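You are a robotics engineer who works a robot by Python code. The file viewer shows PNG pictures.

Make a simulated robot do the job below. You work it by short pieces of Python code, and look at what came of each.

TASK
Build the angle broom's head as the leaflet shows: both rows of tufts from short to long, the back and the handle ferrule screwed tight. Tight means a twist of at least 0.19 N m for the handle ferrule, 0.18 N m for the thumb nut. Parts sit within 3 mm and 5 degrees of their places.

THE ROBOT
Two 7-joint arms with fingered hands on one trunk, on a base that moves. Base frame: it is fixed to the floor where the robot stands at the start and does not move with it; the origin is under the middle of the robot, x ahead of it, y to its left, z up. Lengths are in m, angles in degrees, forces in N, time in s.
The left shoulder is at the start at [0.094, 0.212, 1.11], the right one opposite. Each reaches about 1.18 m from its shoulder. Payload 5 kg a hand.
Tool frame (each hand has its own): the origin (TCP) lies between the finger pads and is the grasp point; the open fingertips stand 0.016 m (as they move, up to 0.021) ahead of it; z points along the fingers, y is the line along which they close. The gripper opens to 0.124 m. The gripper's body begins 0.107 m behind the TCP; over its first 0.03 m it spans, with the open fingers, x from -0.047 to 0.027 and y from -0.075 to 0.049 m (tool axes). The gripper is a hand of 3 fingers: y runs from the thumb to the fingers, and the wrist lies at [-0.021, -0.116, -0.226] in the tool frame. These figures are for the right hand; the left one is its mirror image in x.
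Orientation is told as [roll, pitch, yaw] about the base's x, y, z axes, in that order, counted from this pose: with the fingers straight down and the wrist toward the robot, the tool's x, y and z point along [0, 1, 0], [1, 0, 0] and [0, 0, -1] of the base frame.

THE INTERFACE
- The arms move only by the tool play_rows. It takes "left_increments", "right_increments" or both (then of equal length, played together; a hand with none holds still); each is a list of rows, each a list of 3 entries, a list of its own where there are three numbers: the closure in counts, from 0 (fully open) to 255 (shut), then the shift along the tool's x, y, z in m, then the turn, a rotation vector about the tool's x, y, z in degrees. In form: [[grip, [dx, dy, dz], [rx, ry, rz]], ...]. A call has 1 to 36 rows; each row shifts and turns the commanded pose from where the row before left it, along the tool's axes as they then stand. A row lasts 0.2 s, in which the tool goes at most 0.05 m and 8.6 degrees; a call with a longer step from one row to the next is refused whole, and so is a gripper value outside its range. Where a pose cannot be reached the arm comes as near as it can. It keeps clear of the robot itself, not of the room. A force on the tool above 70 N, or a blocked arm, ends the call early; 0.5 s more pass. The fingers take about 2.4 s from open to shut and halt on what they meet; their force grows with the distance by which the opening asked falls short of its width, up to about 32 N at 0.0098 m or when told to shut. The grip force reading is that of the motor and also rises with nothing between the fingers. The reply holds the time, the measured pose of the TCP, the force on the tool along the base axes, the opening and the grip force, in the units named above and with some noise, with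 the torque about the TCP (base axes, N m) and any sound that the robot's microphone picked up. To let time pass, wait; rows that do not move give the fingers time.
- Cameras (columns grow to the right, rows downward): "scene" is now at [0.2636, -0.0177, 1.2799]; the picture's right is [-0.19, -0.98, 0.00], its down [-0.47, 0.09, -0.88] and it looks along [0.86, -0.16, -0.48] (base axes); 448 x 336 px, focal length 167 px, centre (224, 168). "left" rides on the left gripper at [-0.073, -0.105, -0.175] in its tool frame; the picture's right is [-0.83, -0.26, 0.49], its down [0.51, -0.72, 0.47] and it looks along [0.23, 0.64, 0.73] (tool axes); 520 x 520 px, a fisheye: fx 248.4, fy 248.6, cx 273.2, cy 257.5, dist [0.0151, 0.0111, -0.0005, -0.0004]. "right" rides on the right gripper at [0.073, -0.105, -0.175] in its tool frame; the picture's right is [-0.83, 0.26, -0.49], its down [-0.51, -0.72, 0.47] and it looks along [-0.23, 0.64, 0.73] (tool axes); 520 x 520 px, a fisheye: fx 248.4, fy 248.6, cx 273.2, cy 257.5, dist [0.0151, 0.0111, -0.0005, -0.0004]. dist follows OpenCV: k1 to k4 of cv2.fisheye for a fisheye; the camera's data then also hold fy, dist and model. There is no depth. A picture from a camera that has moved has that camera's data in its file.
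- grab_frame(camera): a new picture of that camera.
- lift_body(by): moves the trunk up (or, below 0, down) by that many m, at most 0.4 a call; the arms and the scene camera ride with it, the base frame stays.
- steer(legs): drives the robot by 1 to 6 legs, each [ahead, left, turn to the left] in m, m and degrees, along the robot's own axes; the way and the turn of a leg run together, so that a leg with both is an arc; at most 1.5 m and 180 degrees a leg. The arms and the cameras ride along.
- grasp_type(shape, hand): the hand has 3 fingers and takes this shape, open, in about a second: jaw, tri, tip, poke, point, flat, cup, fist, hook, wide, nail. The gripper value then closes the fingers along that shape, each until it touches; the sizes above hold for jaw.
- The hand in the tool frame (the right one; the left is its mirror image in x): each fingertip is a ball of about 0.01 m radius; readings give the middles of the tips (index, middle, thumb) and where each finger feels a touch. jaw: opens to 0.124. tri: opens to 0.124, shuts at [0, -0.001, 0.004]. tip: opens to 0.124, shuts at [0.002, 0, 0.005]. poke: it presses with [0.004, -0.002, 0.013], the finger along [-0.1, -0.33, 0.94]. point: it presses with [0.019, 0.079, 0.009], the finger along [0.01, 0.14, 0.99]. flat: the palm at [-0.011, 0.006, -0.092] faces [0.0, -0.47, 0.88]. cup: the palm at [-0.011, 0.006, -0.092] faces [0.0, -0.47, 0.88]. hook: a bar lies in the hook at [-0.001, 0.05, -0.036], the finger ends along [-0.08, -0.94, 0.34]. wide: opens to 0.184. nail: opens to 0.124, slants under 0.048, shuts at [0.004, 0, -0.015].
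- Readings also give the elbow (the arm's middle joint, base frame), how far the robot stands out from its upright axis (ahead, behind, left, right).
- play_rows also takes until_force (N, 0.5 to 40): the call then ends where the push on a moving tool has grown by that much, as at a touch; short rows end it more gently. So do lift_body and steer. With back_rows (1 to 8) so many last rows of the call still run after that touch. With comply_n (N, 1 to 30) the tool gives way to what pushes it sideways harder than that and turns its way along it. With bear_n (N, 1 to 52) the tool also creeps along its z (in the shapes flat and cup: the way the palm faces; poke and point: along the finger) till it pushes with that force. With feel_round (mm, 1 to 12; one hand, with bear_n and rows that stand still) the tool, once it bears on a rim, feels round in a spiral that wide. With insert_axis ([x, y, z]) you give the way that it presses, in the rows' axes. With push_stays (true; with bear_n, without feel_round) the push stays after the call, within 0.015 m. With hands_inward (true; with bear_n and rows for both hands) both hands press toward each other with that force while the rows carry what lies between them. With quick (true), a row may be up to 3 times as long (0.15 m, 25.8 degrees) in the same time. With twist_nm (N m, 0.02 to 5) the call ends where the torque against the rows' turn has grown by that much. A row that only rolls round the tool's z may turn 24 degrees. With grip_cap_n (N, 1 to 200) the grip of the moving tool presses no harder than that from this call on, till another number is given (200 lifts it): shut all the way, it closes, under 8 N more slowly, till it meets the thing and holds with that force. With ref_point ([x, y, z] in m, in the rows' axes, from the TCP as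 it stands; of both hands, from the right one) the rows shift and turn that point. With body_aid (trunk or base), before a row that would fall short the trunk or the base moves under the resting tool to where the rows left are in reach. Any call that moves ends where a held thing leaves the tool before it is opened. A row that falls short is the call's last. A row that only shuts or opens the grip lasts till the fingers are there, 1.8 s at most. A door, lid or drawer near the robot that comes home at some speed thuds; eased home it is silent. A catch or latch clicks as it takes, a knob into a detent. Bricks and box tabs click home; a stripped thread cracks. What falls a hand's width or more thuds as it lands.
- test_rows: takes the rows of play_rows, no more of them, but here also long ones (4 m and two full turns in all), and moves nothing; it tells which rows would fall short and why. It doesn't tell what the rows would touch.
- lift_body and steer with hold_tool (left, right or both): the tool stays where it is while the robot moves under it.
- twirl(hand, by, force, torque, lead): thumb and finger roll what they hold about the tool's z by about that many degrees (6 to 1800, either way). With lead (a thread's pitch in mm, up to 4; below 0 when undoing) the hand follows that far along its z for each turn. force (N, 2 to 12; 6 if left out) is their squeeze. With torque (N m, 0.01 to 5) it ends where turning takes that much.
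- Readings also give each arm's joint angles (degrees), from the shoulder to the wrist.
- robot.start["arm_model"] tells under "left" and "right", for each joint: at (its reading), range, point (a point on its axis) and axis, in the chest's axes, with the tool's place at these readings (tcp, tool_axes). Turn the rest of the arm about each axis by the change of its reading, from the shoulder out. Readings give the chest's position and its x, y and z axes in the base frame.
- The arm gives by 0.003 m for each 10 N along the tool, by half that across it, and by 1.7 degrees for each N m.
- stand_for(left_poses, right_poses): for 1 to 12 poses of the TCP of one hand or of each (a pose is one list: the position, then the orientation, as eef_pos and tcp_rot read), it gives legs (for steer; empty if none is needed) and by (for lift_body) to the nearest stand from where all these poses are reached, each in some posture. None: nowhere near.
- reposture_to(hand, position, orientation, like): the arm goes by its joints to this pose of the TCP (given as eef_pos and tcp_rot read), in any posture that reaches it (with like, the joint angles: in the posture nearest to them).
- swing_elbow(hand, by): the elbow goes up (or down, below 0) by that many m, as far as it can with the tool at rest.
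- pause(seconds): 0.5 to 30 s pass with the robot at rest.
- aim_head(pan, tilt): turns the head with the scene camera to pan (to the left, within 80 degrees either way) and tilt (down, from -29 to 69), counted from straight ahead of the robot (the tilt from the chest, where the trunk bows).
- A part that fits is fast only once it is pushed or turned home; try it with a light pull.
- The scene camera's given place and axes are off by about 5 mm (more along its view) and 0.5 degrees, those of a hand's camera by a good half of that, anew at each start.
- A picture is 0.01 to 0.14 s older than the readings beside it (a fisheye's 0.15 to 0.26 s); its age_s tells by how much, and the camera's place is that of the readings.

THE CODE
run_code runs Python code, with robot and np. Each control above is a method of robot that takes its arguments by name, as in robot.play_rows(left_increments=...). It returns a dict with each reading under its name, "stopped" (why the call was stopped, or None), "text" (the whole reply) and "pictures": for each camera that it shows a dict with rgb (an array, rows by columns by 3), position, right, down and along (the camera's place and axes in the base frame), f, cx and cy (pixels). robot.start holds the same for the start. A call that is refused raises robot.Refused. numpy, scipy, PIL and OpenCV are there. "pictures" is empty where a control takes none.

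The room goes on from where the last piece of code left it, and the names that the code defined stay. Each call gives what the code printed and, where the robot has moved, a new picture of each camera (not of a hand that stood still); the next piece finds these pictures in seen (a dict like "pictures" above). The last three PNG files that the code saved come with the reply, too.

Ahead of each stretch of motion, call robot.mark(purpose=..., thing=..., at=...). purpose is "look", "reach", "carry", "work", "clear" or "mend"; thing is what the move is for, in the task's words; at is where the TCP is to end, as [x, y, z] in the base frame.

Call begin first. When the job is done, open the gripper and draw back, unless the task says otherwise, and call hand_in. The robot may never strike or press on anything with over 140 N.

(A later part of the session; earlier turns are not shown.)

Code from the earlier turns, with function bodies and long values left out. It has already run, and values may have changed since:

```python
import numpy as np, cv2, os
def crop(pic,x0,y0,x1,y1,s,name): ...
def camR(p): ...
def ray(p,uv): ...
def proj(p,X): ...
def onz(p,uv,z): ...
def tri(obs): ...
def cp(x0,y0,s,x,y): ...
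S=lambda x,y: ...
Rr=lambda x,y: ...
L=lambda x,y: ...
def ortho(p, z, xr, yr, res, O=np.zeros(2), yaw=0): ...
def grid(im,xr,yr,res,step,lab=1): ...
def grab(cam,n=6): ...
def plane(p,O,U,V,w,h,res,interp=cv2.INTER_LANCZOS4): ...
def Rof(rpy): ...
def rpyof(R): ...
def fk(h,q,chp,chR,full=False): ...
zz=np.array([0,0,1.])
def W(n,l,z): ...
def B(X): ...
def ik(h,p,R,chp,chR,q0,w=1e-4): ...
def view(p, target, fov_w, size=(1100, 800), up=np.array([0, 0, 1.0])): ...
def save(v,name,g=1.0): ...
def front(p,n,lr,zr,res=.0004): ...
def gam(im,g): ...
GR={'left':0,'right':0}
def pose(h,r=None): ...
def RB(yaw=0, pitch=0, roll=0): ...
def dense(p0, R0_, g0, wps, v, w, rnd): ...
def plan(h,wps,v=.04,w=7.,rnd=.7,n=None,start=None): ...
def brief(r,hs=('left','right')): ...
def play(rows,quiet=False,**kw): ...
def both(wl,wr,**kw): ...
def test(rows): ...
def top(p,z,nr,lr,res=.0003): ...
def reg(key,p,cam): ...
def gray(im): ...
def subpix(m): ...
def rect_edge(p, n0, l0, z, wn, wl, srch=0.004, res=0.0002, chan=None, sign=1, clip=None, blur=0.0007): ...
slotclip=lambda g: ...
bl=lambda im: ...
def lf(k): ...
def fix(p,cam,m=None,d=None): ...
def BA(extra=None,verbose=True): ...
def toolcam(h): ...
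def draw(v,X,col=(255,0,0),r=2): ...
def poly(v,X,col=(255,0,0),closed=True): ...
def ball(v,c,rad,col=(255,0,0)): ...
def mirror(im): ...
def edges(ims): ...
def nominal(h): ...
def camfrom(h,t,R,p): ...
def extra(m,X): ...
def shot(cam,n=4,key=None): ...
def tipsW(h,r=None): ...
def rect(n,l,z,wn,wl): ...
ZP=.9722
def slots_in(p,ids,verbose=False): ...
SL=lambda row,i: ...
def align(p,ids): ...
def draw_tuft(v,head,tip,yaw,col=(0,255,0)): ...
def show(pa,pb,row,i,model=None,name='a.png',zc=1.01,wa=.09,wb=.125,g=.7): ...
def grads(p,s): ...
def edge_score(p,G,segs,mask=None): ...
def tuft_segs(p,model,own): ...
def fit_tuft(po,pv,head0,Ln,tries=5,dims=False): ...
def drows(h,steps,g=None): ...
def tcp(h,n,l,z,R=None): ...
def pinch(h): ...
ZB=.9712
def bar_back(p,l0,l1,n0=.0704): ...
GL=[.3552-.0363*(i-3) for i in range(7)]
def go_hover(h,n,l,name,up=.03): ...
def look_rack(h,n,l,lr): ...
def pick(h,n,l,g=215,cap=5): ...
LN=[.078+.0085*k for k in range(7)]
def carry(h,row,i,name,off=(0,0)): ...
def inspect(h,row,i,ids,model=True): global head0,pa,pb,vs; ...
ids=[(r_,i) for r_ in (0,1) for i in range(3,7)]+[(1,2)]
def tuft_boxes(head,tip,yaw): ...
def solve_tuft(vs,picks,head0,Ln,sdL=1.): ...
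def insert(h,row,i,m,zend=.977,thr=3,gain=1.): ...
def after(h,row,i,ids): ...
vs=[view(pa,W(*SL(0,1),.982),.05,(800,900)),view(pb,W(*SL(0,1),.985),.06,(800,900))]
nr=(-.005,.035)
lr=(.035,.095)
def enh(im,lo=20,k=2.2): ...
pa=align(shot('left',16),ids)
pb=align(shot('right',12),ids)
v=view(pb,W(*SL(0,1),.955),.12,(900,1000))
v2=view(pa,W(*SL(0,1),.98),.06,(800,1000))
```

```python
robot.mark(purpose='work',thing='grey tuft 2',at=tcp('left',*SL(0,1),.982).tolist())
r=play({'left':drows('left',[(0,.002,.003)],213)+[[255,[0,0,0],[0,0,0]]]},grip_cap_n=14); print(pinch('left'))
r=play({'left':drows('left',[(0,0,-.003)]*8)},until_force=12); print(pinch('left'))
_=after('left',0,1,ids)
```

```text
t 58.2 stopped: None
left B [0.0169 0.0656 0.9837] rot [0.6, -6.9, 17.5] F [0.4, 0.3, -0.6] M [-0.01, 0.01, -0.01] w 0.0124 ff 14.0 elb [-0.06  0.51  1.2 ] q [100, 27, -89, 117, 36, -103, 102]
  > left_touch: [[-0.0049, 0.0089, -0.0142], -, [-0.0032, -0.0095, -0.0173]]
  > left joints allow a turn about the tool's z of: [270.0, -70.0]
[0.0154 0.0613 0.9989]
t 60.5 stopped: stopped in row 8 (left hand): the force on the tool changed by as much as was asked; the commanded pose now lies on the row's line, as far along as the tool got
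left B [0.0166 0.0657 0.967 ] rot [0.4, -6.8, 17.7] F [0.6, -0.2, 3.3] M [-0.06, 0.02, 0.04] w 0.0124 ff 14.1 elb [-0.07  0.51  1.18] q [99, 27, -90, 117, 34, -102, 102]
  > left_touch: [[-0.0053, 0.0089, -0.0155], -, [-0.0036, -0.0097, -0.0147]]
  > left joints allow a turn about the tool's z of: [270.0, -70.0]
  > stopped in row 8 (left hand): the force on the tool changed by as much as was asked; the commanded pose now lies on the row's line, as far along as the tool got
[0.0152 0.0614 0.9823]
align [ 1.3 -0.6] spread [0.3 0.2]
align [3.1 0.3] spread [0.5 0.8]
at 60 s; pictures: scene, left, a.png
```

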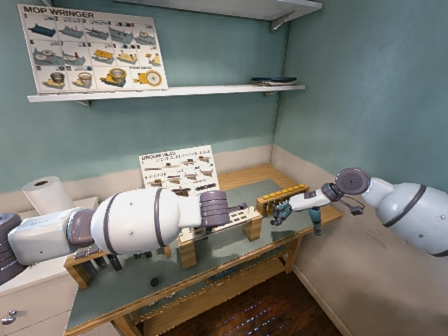

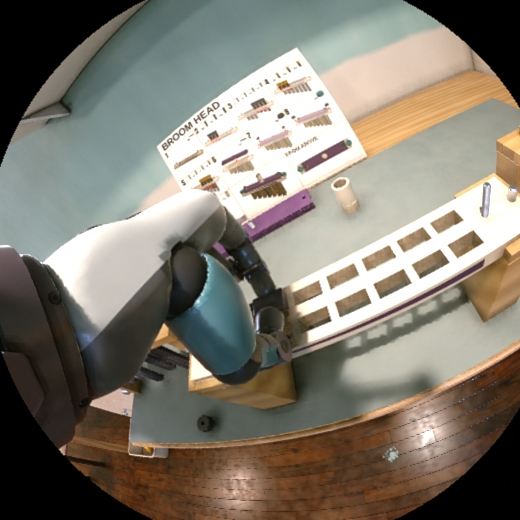

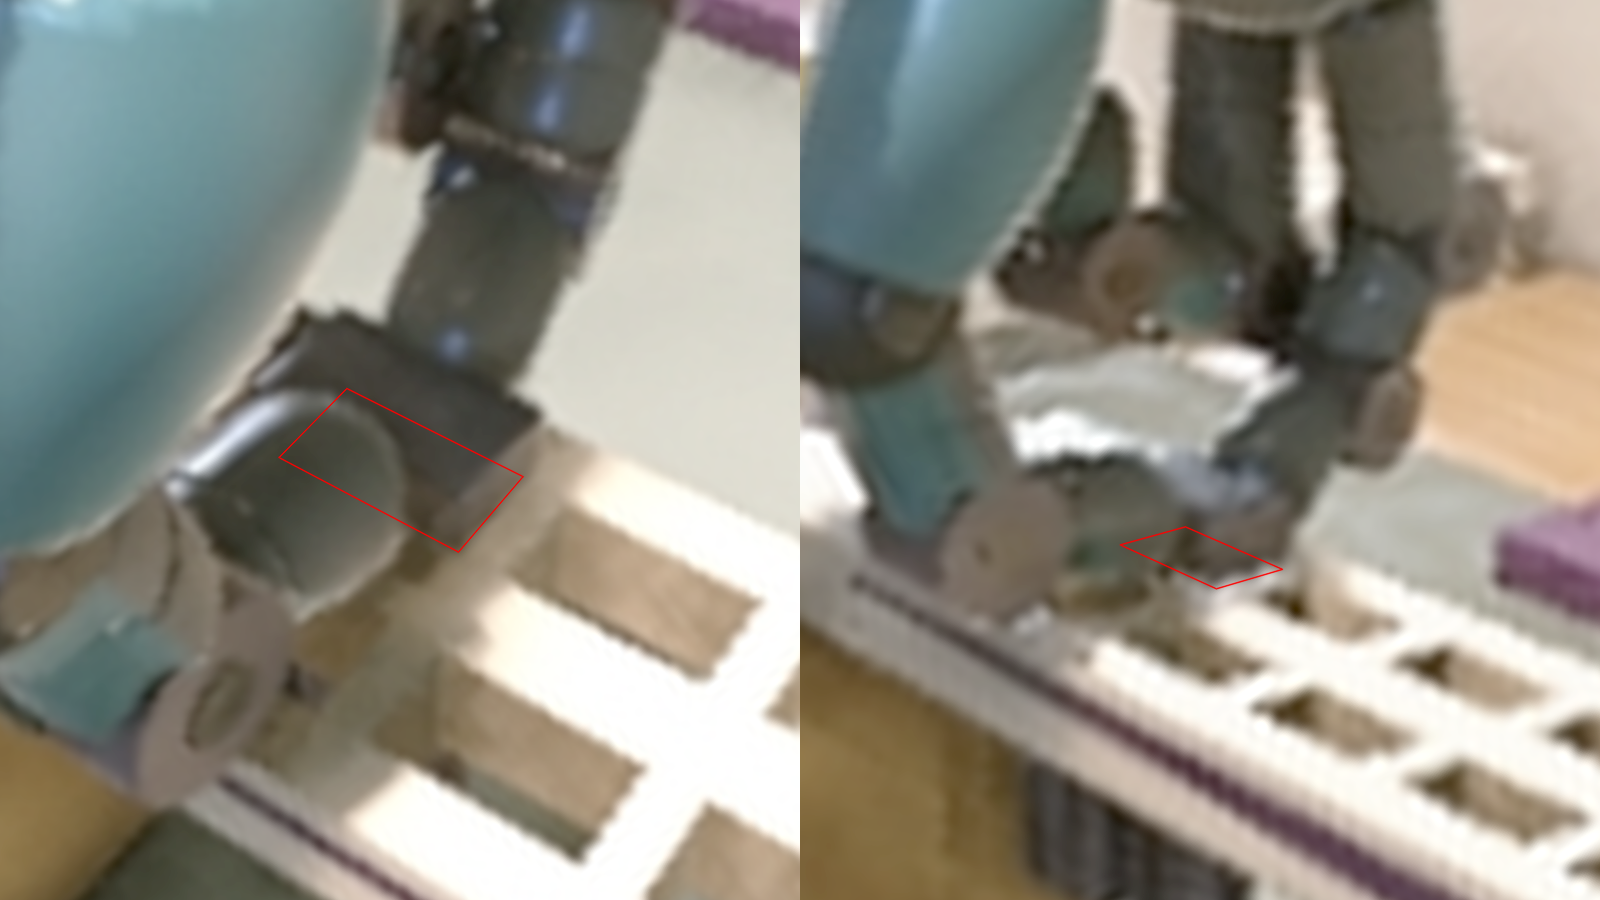

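```python
def seat_view(cam,filled,ids,zoomc=(0,.04,.95),w=.2,size=(1000,750)):
    p=align(shot(cam,8),ids); v=view(p,W(*zoomc),w,size); v['rgb']=gam(v['rgb'],.75)
    for row,i in filled:
        bx=tuft_boxes((*SL(row,i),.9802),(*SL(row,i),.9802-LN[i]),0); draw(v,bx[0].reshape(-1,3),r=2); draw(v,bx[2][1],r=2)
    return v
r=go_hover('left',.0542,GL[1],('grey tuft 2','grey tuft 3'))
pl,nb,v=look_rack('left',.054,GL[1],(.345,.365))
v2=seat_view('right',[(0,0),(0,1)],ids,(0,.07,.95),.16,(800,600)); save(np.hstack([gam(v['rgb'],.8),v2['rgb']]),'a.png')
```

```text
t 65.5 stopped: None
left B [0.0538 0.4308 0.9867] rot [0.4, -4.1, 16.4] F [-0.2, -0.4, 0.4] M [-0.02, 0.0, 0.01] w 0.0209 ff 0.1 elb [-0.28  0.83  1.25] q [96, 75, -84, 130, 40, -74, 79]
  > left joints allow a turn about the tool's z of: [240.0, -90.0]
bar centre n 0.0531 [7.  7.1] pinch [0.053  0.4266 1.002 ]
align [2.6 0.1] spread [0.3 0.8]
at 66 s; pictures: scene, left, a.png
```

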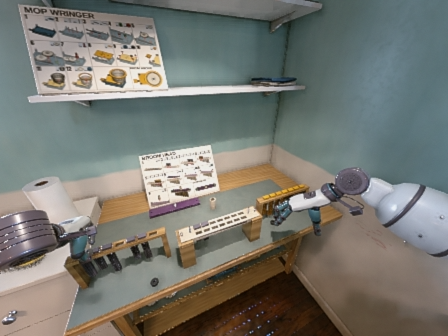

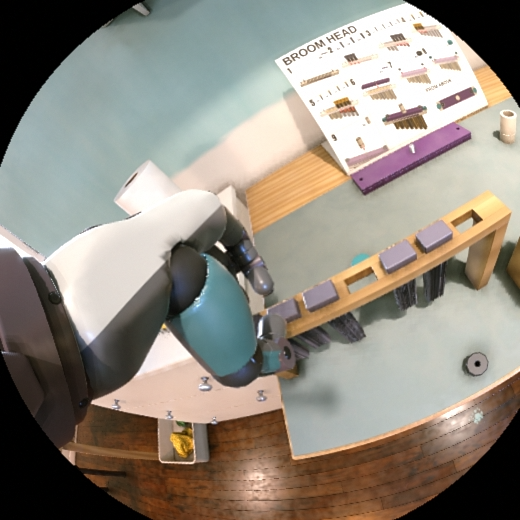

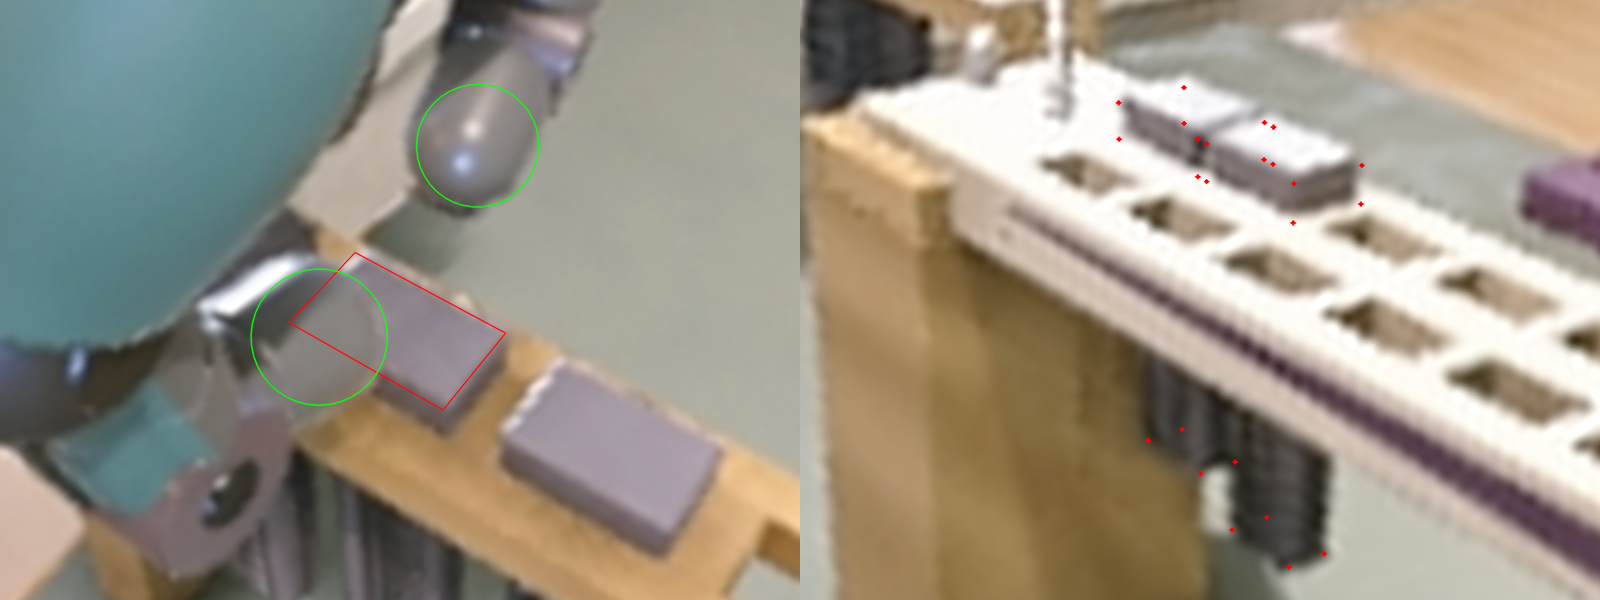

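```python
ok=pick('left',.0535,.4268)
if ok:
    r=carry('left',0,2,'grey tuft 3')
    ids=[(r_,i) for r_ in (0,1) for i in range(4,7)]+[(1,3)]
    inspect('left',0,2,ids)
```

```text
t 67.5 stopped: stopped in row 8 (left hand): the force on the tool changed by as much as was asked; the commanded pose now lies on the row's line, as far along as the tool got
left B [0.0538 0.4322 0.9665] rot [0.4, -4.1, 16.4] F [0.7, 0.3, 0.7] M [0.0, 0.02, 0.01] w 0.0201 ff 0.0 elb [-0.28  0.84  1.25] q [94, 75, -85, 129, 38, -73, 80]
  > left_touch: [-, -, [0.0026, -0.0141, -0.0058]]
  > left joints allow a turn about the tool's z of: [240.0, -90.0]
  > stopped in row 8 (left hand): the force on the tool changed by as much as was asked; the commanded pose now lies on the row's line, as far along as the tool got
pinch [0.053  0.4281 0.9818] [[-0.0056, 0.0203, -0.0147], [0.0116, -0.0042, -0.0576], [-0.0037, -0.0203, -0.0171]]
t 68.7 stopped: None
left B [0.0536 0.433  0.9664] rot [0.4, -4.1, 16.4] F [0.1, 0.6, 1.6] M [0.02, 0.03, -0.01] w 0.0142 ff 4.6 elb [-0.28  0.83  1.25] q [94, 75, -85, 129, 38, -73, 80]
  > left_touch: [[-0.0055, 0.0094, -0.0147], -, [-0.0029, -0.0073, -0.0158]]
  > left joints allow a turn about the tool's z of: [240.0, -90.0]
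pinch [0.0528 0.4288 0.9817] [[-0.0064, 0.0153, -0.0156], [0.0124, -0.0038, -0.0617], [-0.0023, -0.0183, -0.017]]
t 73.6 stopped: None
left B [0.014  0.034  1.0671] rot [-0.1, -3.8, 15.5] F [-0.2, 0.3, -0.4] M [0.01, 0.0, 0.0] w 0.0131 ff 5.2 elb [-0.05  0.49  1.24] q [105, 24, -83, 115, 45, -105, 98]
  > left_touch: [[-0.0048, 0.0079, -0.0143], -, [-0.0043, -0.0094, -0.0169]]
  > left joints allow a turn about the tool's z of: [260.0, -70.0]
align [-1.2 -1.7] spread [0.3 0.1]
align [ 2.5 -0.8] spread [0.4 0.8]
head0 [0.0144 0.0316 1.0805] slot (0.01422, 0.031200000000000006)
at 74 s; pictures: scene, left, a.png
```

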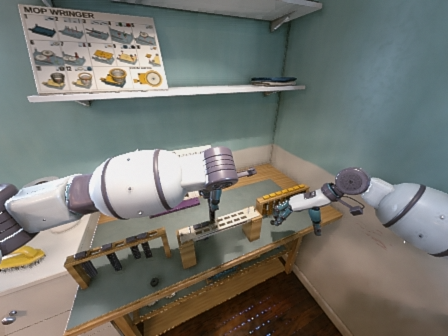

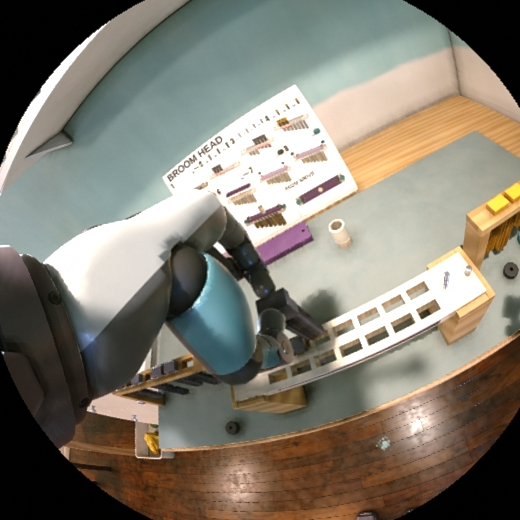

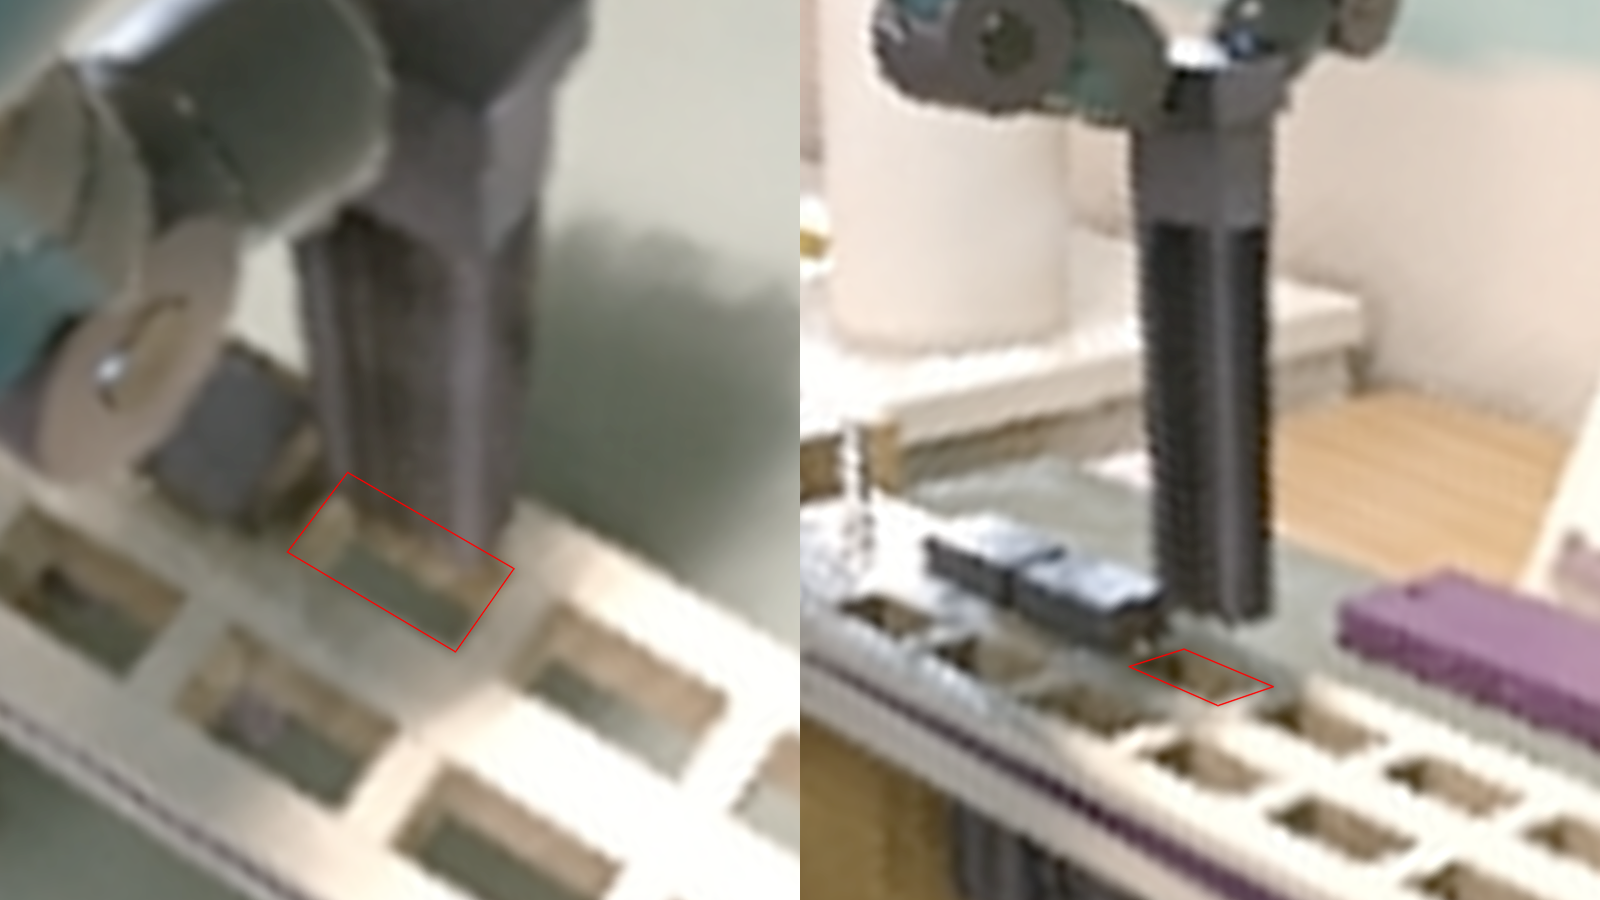

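```python
picks=[('bvFR',(541,260)),('bvFR',(515,490)),('bvNL',(296,260)),('bvNL',(333,460)),('b1NR',(467,572)),('b1NRNL',(385,525)),('h0NR',(485,103)),('h1FR',(590,45)),
('bvNL',(1140,250)),('bvNL',(1158,570)),('bvFR',(1271,250)),('bvFR',(1272,590)),('b1NRFR',(1248,622))]
m=solve_tuft(vs,picks,head0+[0,0,.0015],LN[2])
_=show(pa,pb,0,2,m,zc=1.015,wa=.09,wb=.141)
```

```text
res [-1.7  0.5  0.5 -0.8  0.8  0.5 -0.1  0.2  1.2  0.5 -1.4  0.6  0.3 -0.2 -0.2  0.6  0.  -0.2 -0.4 -0.2 -0.6]
head [  14.4   31.2 1081.7] tip [ 15.9  28.8 986.5] yaw -0.8 len 95.2
at 74 s; pictures: a.png
```

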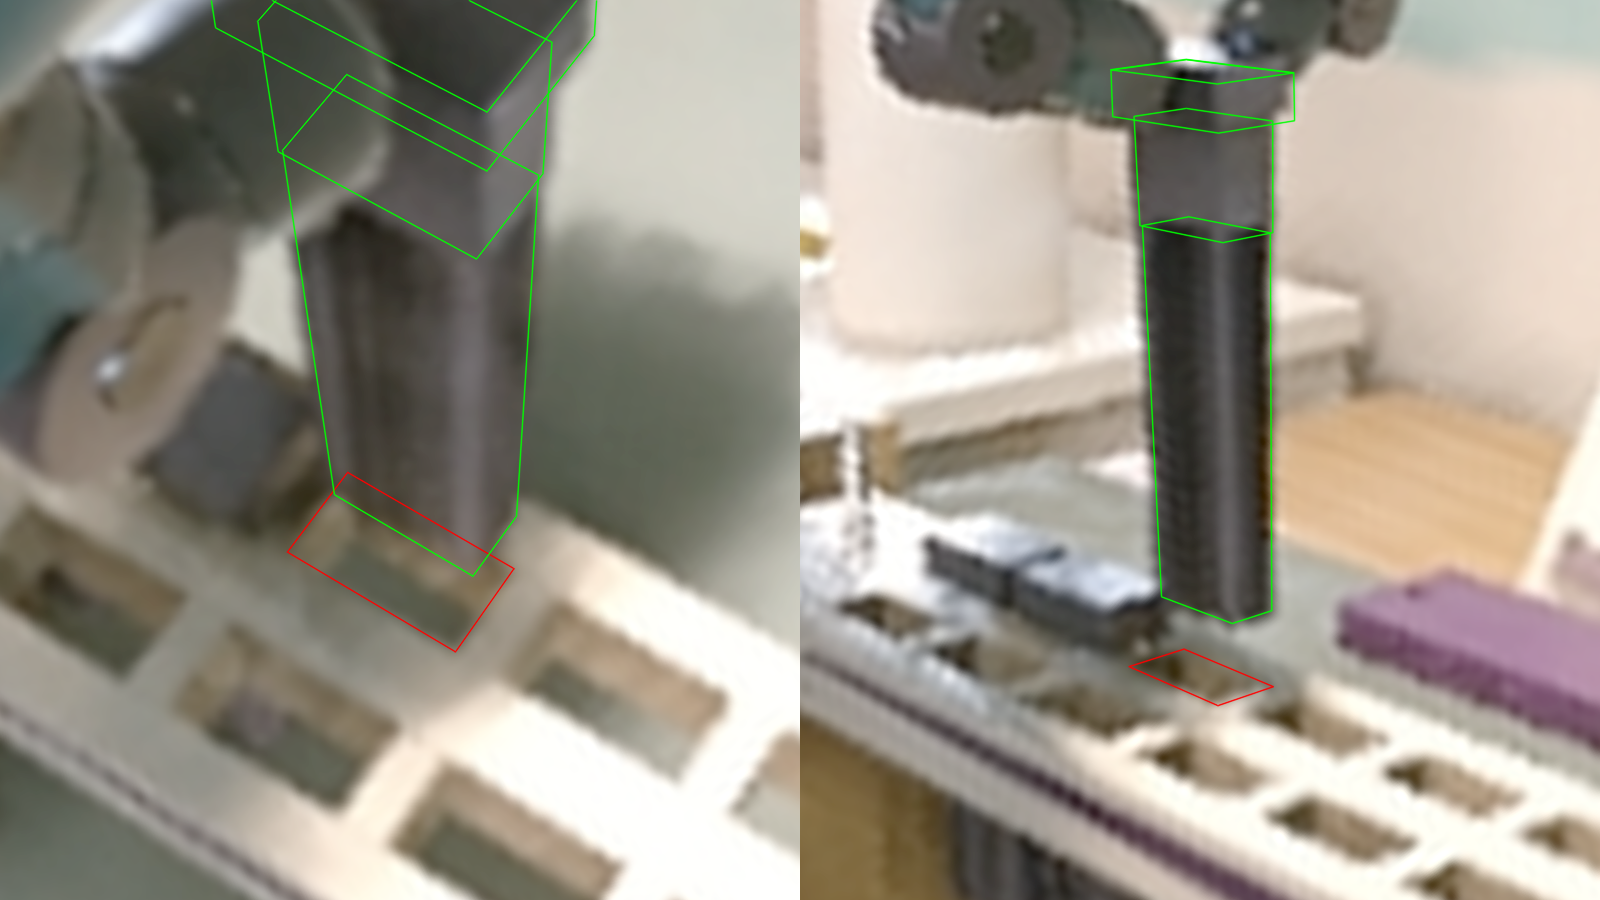

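```python
def press(h,row,i,name,zend=.976,thr=12):
    robot.mark(purpose='work',thing=name,at=tcp(h,*SL(row,i),.982).tolist())
    D=pinch(h)[2]-zend; n=int(np.ceil(D/.004))
    r=play({h:drows(h,[(0,0,-D/n)]*n)},until_force=thr,grip_cap_n=14); print('pinch',pinch(h)); return r
r=insert('left',0,2,m,zend=1.000)
if pinch('left')[2]<1.006: r=press('left',0,2,'grey tuft 3')
_=after('left',0,2,ids)
```

```text
turn [1.4 0.9 0. ] move [-0.4  0.3 -6.2]
t 78.0 stopped: stopped in row 18 (left hand): the force on the tool changed by as much as was asked; the commanded pose now lies on the row's line, as far along as the tool got
left B [0.0135 0.0361 0.9863] rot [1.1, -3.0, 15.4] F [0.3, 0.1, 1.2] M [-0.02, -0.01, 0.01] w 0.0122 ff 5.2 elb [-0.06  0.48  1.22] q [103, 24, -91, 113, 42, -100, 102]
  > left_touch: [[-0.0034, 0.0081, -0.0131], -, [-0.0036, -0.0089, -0.0145]]
  > left joints allow a turn about the tool's z of: [260.0, -70.0]
  > stopped in row 18 (left hand): the force on the tool changed by as much as was asked; the commanded pose now lies on the row's line, as far along as the tool got
pinch [0.0129 0.0317 1.0016]
t 79.4 stopped: stopped in row 4 (left hand): the force on the tool changed by as much as was asked; the commanded pose now lies on the row's line, as far along as the tool got
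left B [0.0143 0.0349 0.9822] rot [1.1, -3.1, 15.5] F [1.3, 0.0, 2.5] M [-0.03, 0.03, 0.0] w 0.0123 ff 14.1 elb [-0.06  0.48  1.22] q [103, 24, -91, 113, 41, -100, 101]
  > left_touch: [[-0.0042, 0.0082, -0.0147], -, [-0.0034, -0.0071, -0.0181]]
  > left joints allow a turn about the tool's z of: [260.0, -70.0]
  > stopped in row 4 (left hand): the force on the tool changed by as much as was asked; the commanded pose now lies on the row's line, as far along as the tool got
pinch [0.0137 0.0306 0.9975]
align [ 0.1 -0.9] spread [0.4 0.2]
align [3.6 0.7] spread [0.2 0.5]
at 79 s; pictures: scene, left, a.png
```

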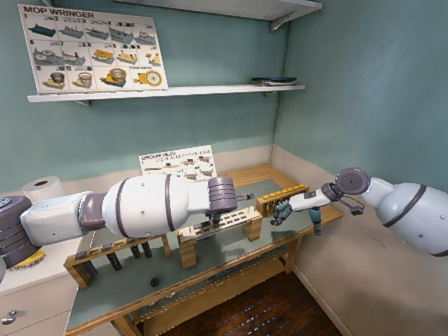

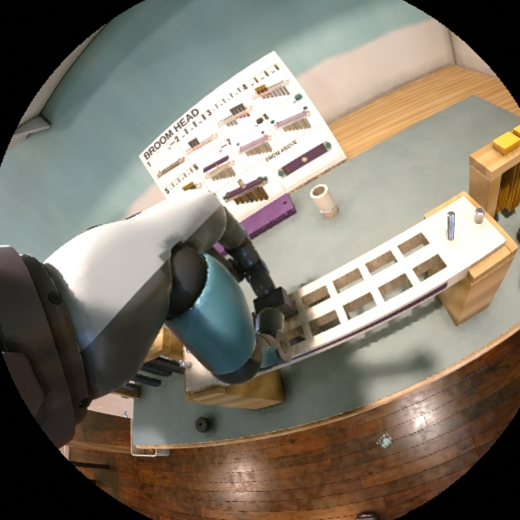

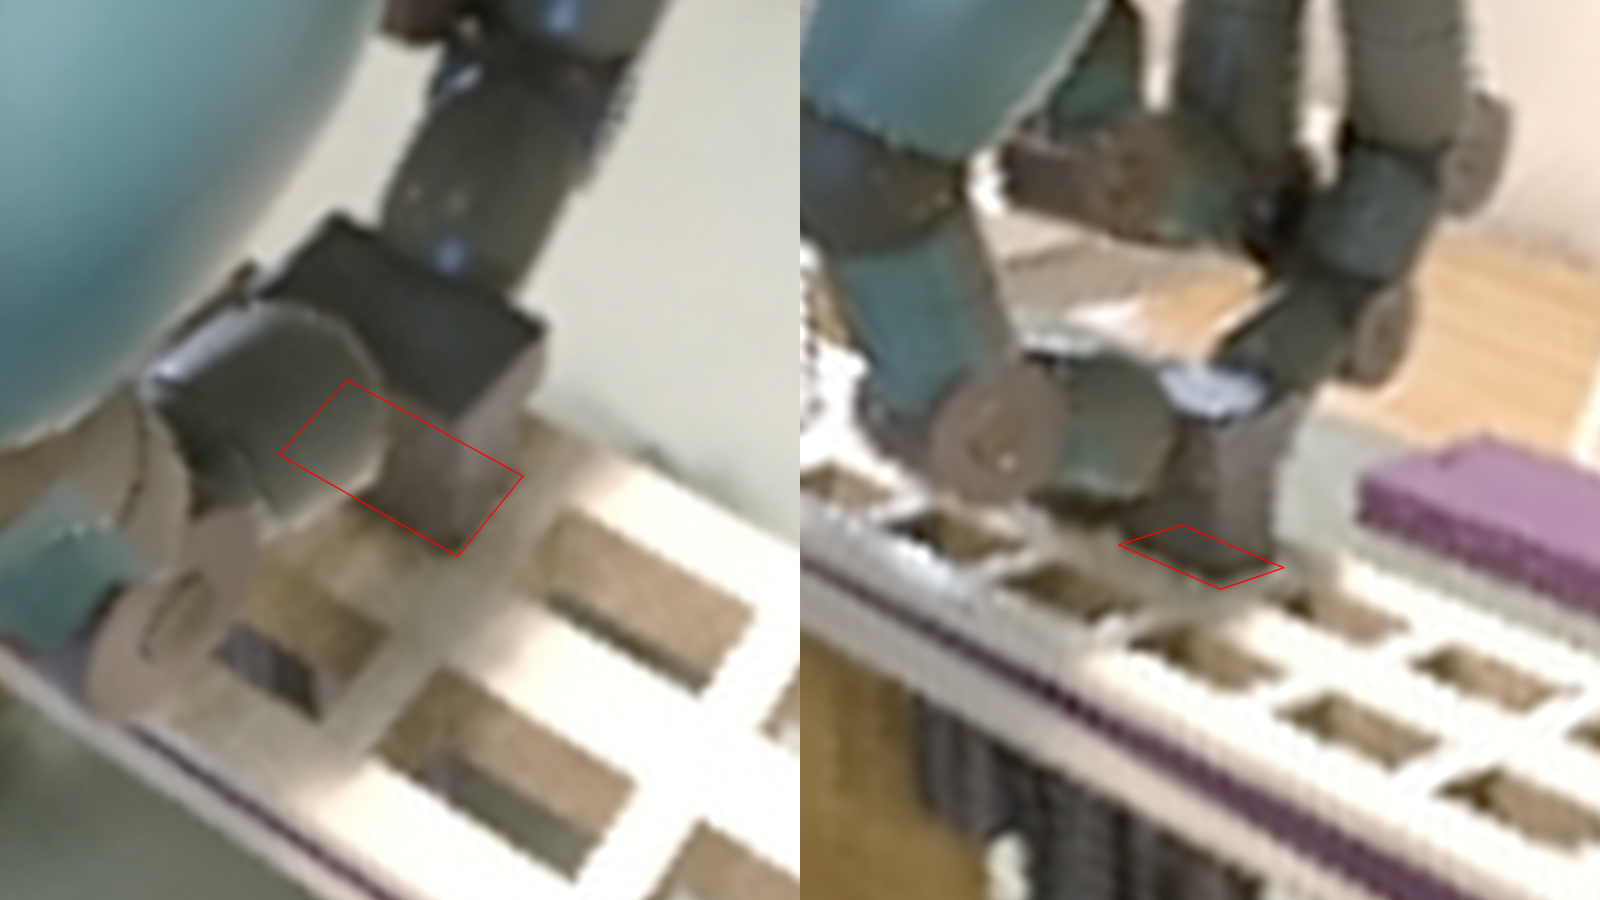

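```python
pa=align(shot('left',12),ids); pb=align(shot('right',12),ids)
def headview(pa,row,i,zs=(.998,ZP)):
    n0,l0=SL(row,i); nr=(n0-.02,n0+.02); lr=(l0-.03,l0+.03); ims=[]
    for z,(wn,wl) in zip(zs,[(.0163,.0272),(.0133,.0245)]):
        im=enh(top(pa,z,nr,lr,.00008),25,2.4).copy()
        for a in(-1,1):
            for b in(-1,1): cv2.drawMarker(im,(int((.03+b*wl/2)/.00008),int((.02+a*wn/2)/.00008)),(255,0,0),cv2.MARKER_CROSS,25,1)
        ims.append(im)
    return np.hstack(ims)
save(headview(pa,0,2),'a.png')
v=view(pb,W(*SL(0,2),.95),.13,(900,1000)); v['rgb']=gam(v['rgb'],.6); draw_tuft(v,(*SL(0,2),.998),(*SL(0,2),.998-LN[2]),0); save(v,'b.png')
```

```text
align [ 0.1 -0.9] spread [0.4 0.2]
align [3.6 0.7] spread [0.3 0.5]
at 79 s; pictures: a.png, b.png
```

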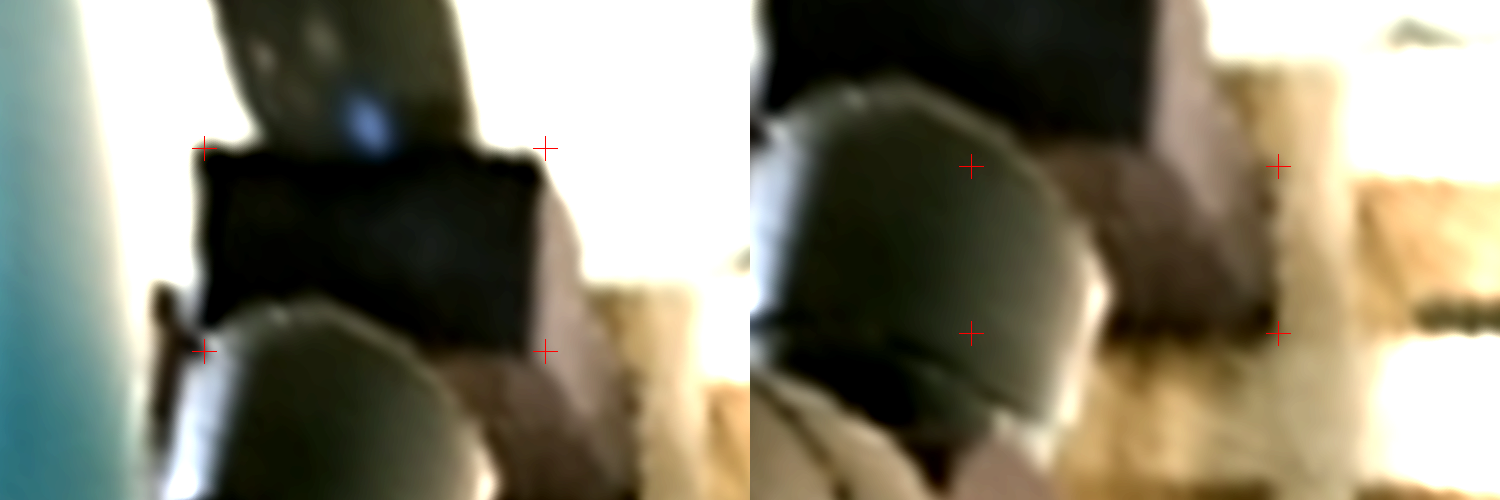

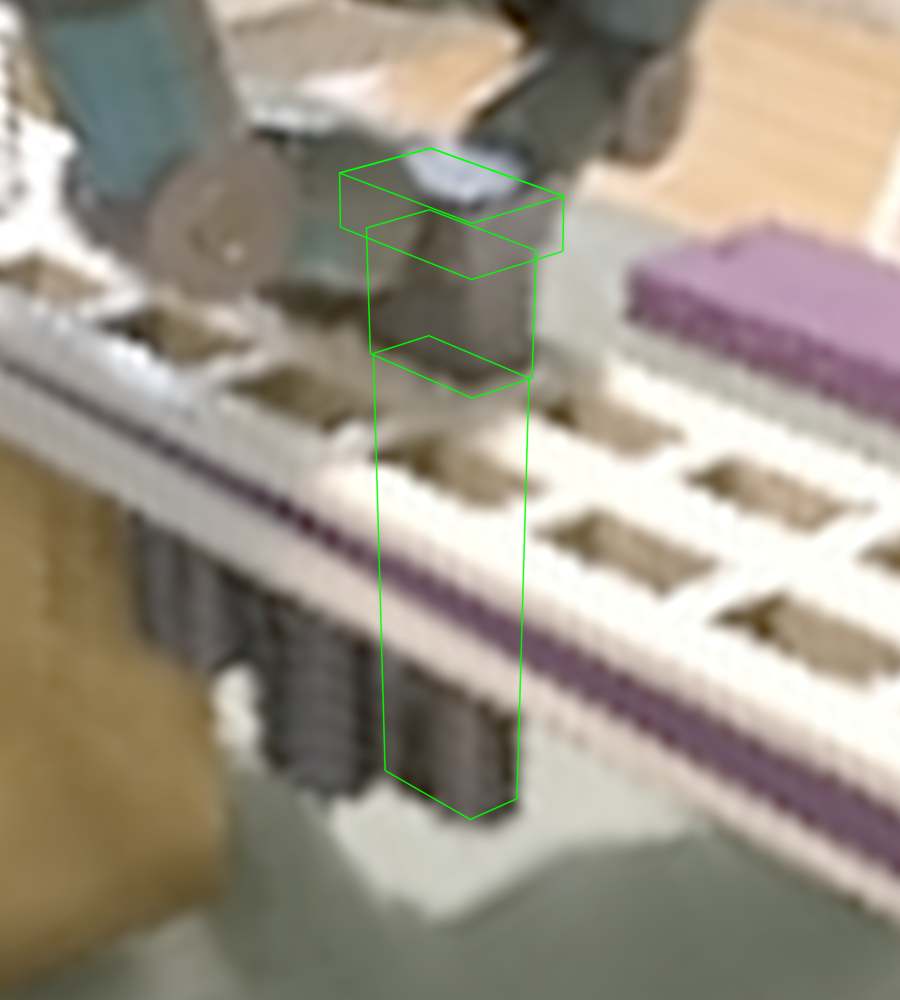

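```python
def feel(h,mm=2,f=8,n=2):
    _,R=pose(h); r=play({h:[[GR[h],[0,0,0],[0,0,0]]]*n},bear_n=f,feel_round=mm,insert_axis=(R.T@-zz).tolist()); print('pinch',pinch(h)); return r
r=feel('left')
_=after('left',0,2,ids)
```

```text
t 84.0 stopped: stopped in row 2 (left hand): it sank and bears again, or is held from two sides; the commanded pose is now the measured one
left B [0.0178 0.0363 0.966 ] rot [1.9, -3.1, 15.5] F [-2.3, 1.0, 2.5] M [0.01, -0.03, 0.03] w 0.011 ff 14.3 elb [-0.06  0.48  1.2 ] q [102, 24, -91, 112, 40, -100, 101]
  > left_touch: [[-0.0063, 0.0078, -0.014], -, [-0.004, -0.0089, -0.0161]]
  > left joints allow a turn about the tool's z of: [260.0, -70.0]
  > the left tool went since the first touch: [0.0033, 0.0012, -0.0153]
  > stopped in row 2 (left hand): it sank and bears again, or is held from two sides; the commanded pose is now the measured one
pinch [0.0172 0.0318 0.9812]
align [ 1.1 -0.9] spread [0.3 0.1]
align [ 3.7 -0.2] spread [0.4 0.6]
at 84 s; pictures: scene, left, a.png
```

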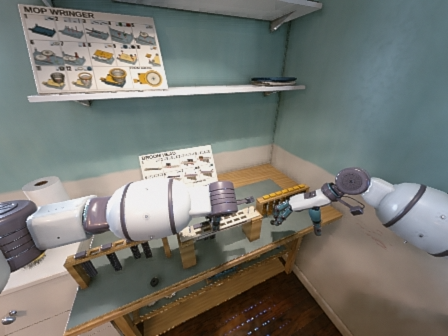

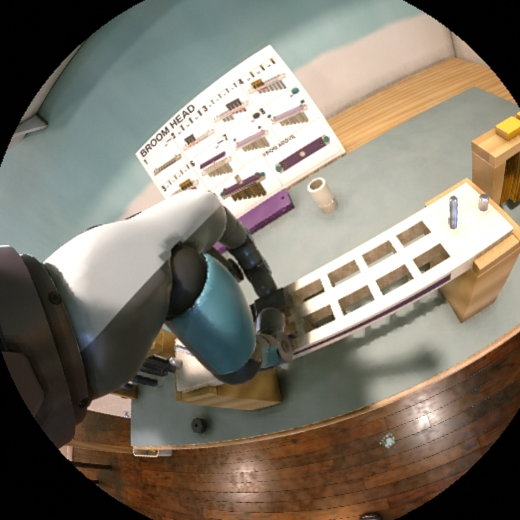

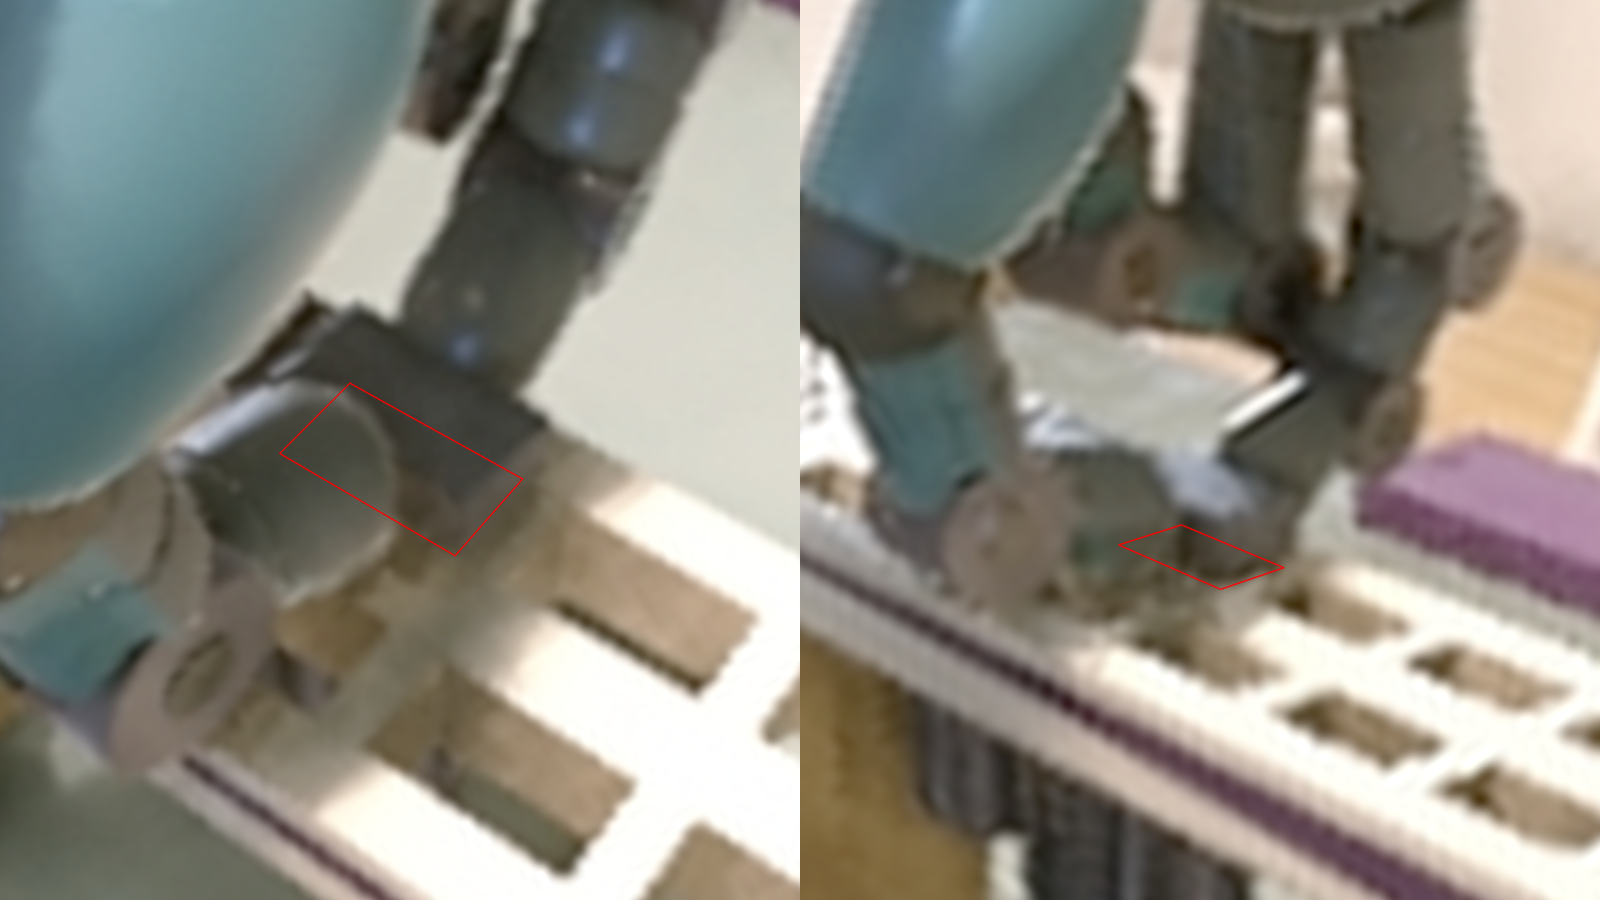

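```python
r=go_hover('left',.0545,GL[4],('grey tuft 3','grey tuft 4'))
pl,nb,v=look_rack('left',.054,GL[4],(.235,.26))
v2=seat_view('right',[(0,0),(0,1),(0,2)],ids,(0,.05,.95),.16,(800,600)); save(np.hstack([gam(v['rgb'],.8),v2['rgb']]),'a.png')
v=seat_view('left',[(0,0),(0,1),(0,2)],[(1,0),(1,1)],(0.01,.08,.975),.12,(1000,750)); save(v,'b.png')
```

```text
t 88.7 stopped: None
left B [0.0591 0.3213 0.9849] rot [0.1, -3.8, 16.0] F [-0.4, -0.1, -0.8] M [0.02, 0.01, 0.04] w 0.0224 ff 0.1 elb [-0.19  0.76  1.24] q [101, 61, -89, 128, 39, -83, 87]
  > left joints allow a turn about the tool's z of: [250.0, -90.0]
bar centre n 0.0543 [5.7 5.9] pinch [0.0583 0.3172 1.0003]
align [3.8 0.4] spread [0.1 0.4]
Traceback (most recent call last):
  File "code55", line 5, in <module>
    v=seat_view('left',[(0,0),(0,1),(0,2)],[(1,0),(1,1)],(0.01,.08,.975),.12,(1000,750)); save(v,'b.png')
  File "code49", line 3, in seat_view
    p=align(shot(cam,8),ids); v=view(p,W(*zoomc),w,size); v['rgb']=gam(v['rgb'],.75)
  File "code29", line 4, in align
    d=slots_in(p,ids); m=np.median(d[:,2:4],0); q=dict(p); q['position']=p['position']-m[0]*nn-m[1]*ll
                                   ~^^^^^^^
IndexError: too many indices for array: array is 1-dimensional, but 2 were indexed
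at 89 s; pictures: scene, left, a.png
```

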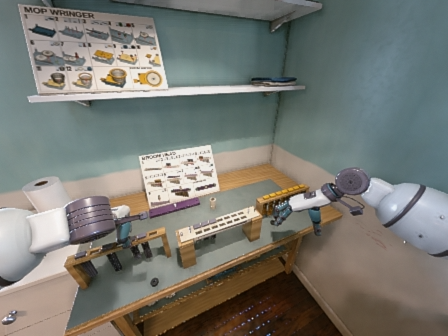

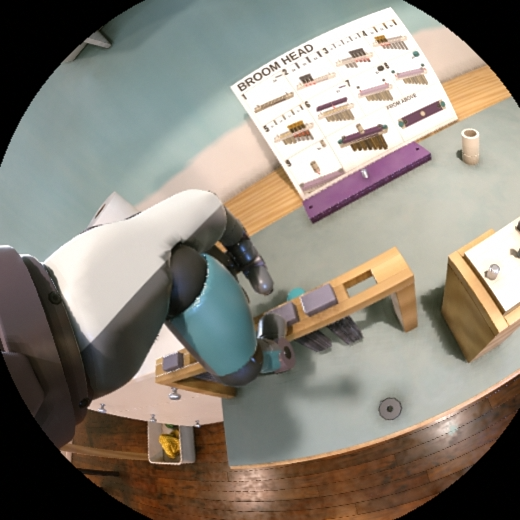

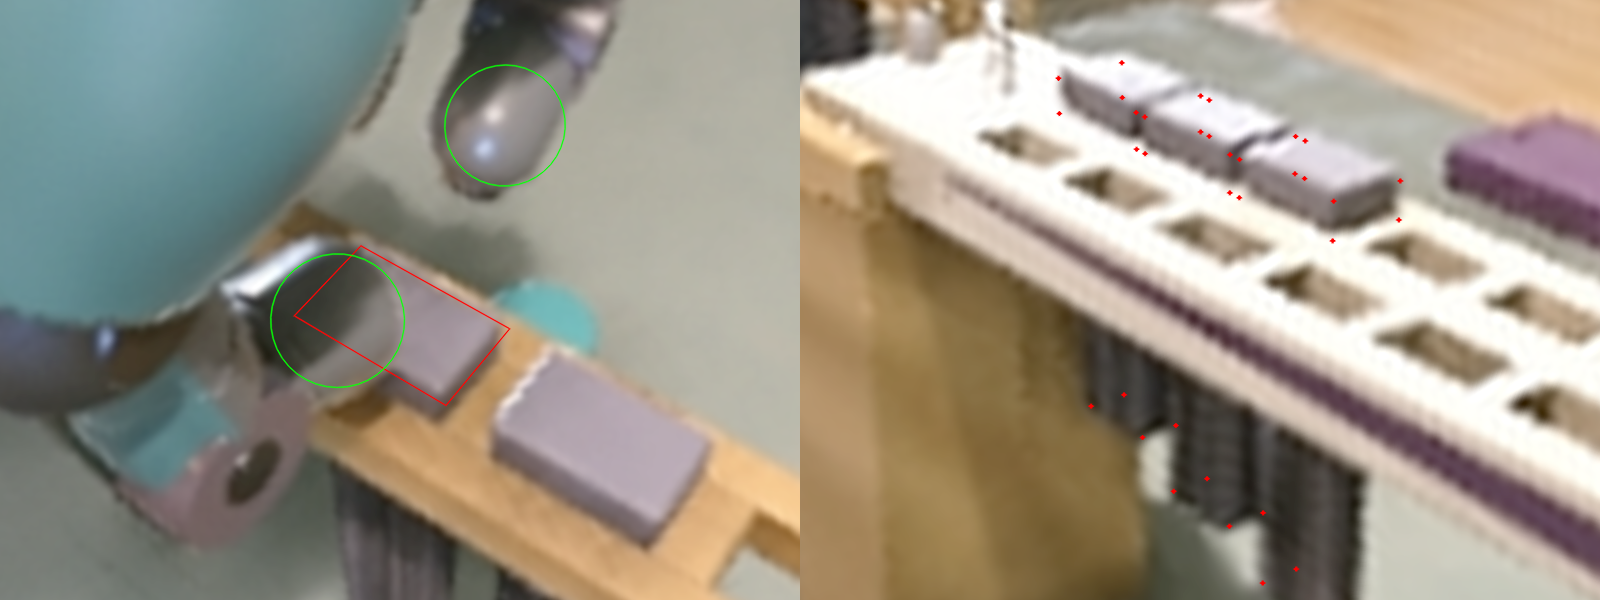

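```python
def rshot(cam,n=4):
    p=grab(cam,n); t,R=pose(cam); return fix(camfrom(cam,t,R,p),cam)
def box_segs(p,n,l,h):
    c=np.array([W(n+a*.0083,l+b*.0137,z) for z in(.9792,ZB+.0005) for a,b in[(1,1),(1,-1),(-1,-1),(-1,1)]]).reshape(2,4,3)
    F,N,F2,N2=(1,2,0,3) if h=='left' else (0,3,1,2); mid=lambda a,b,t:a+(b-a)*t
    return [(c[0,F],mid(c[0,F],c[0,F2],.8),1.2),(c[1,F],c[1,N],1.),(c[1,N],mid(c[1,N],c[1,N2],.3),.5),(c[0,F],c[0,N],.4),(c[0,N],mid(c[0,N],c[0,N2],.3),.3)]
def look_head(h,n,l):
    p=rshot(h,5); G=grads(p,.6); best=None
    sc=np.array([[edge_score(p,G,box_segs(p,n+a*1e-3,l+b*1e-3,h)) for b in np.arange(-3,3.1,.5)] for a in np.arange(-2.5,2.6,.5)])
    i,j,s=subpix(sc); n2=n+(-2.5+j*.5)*1e-3; l2=l+(-3+i*.5)*1e-3
    print('head',round(n2,4),round(l2,4),'score',round(s,2),'pinch',pinch(h))
    v=view(p,W(n,l,.985),.10,(800,600)); v['rgb']=gam(v['rgb'],.8)
    for a,b,_ in box_segs(p,n2,l2,h): poly(v,[a,b],closed=False)
    for t in tipsW(h)[[0,2]]: ball(v,t,.009,(0,255,0))
    save(v,'a.png'); return n2,l2,s
hn,hl,s=look_head('left',.054,GL[4])
```

```text
head 0.0548 0.3191 score 4.08 pinch [0.0583 0.3172 1.0003]
at 89 s; pictures: a.png
```

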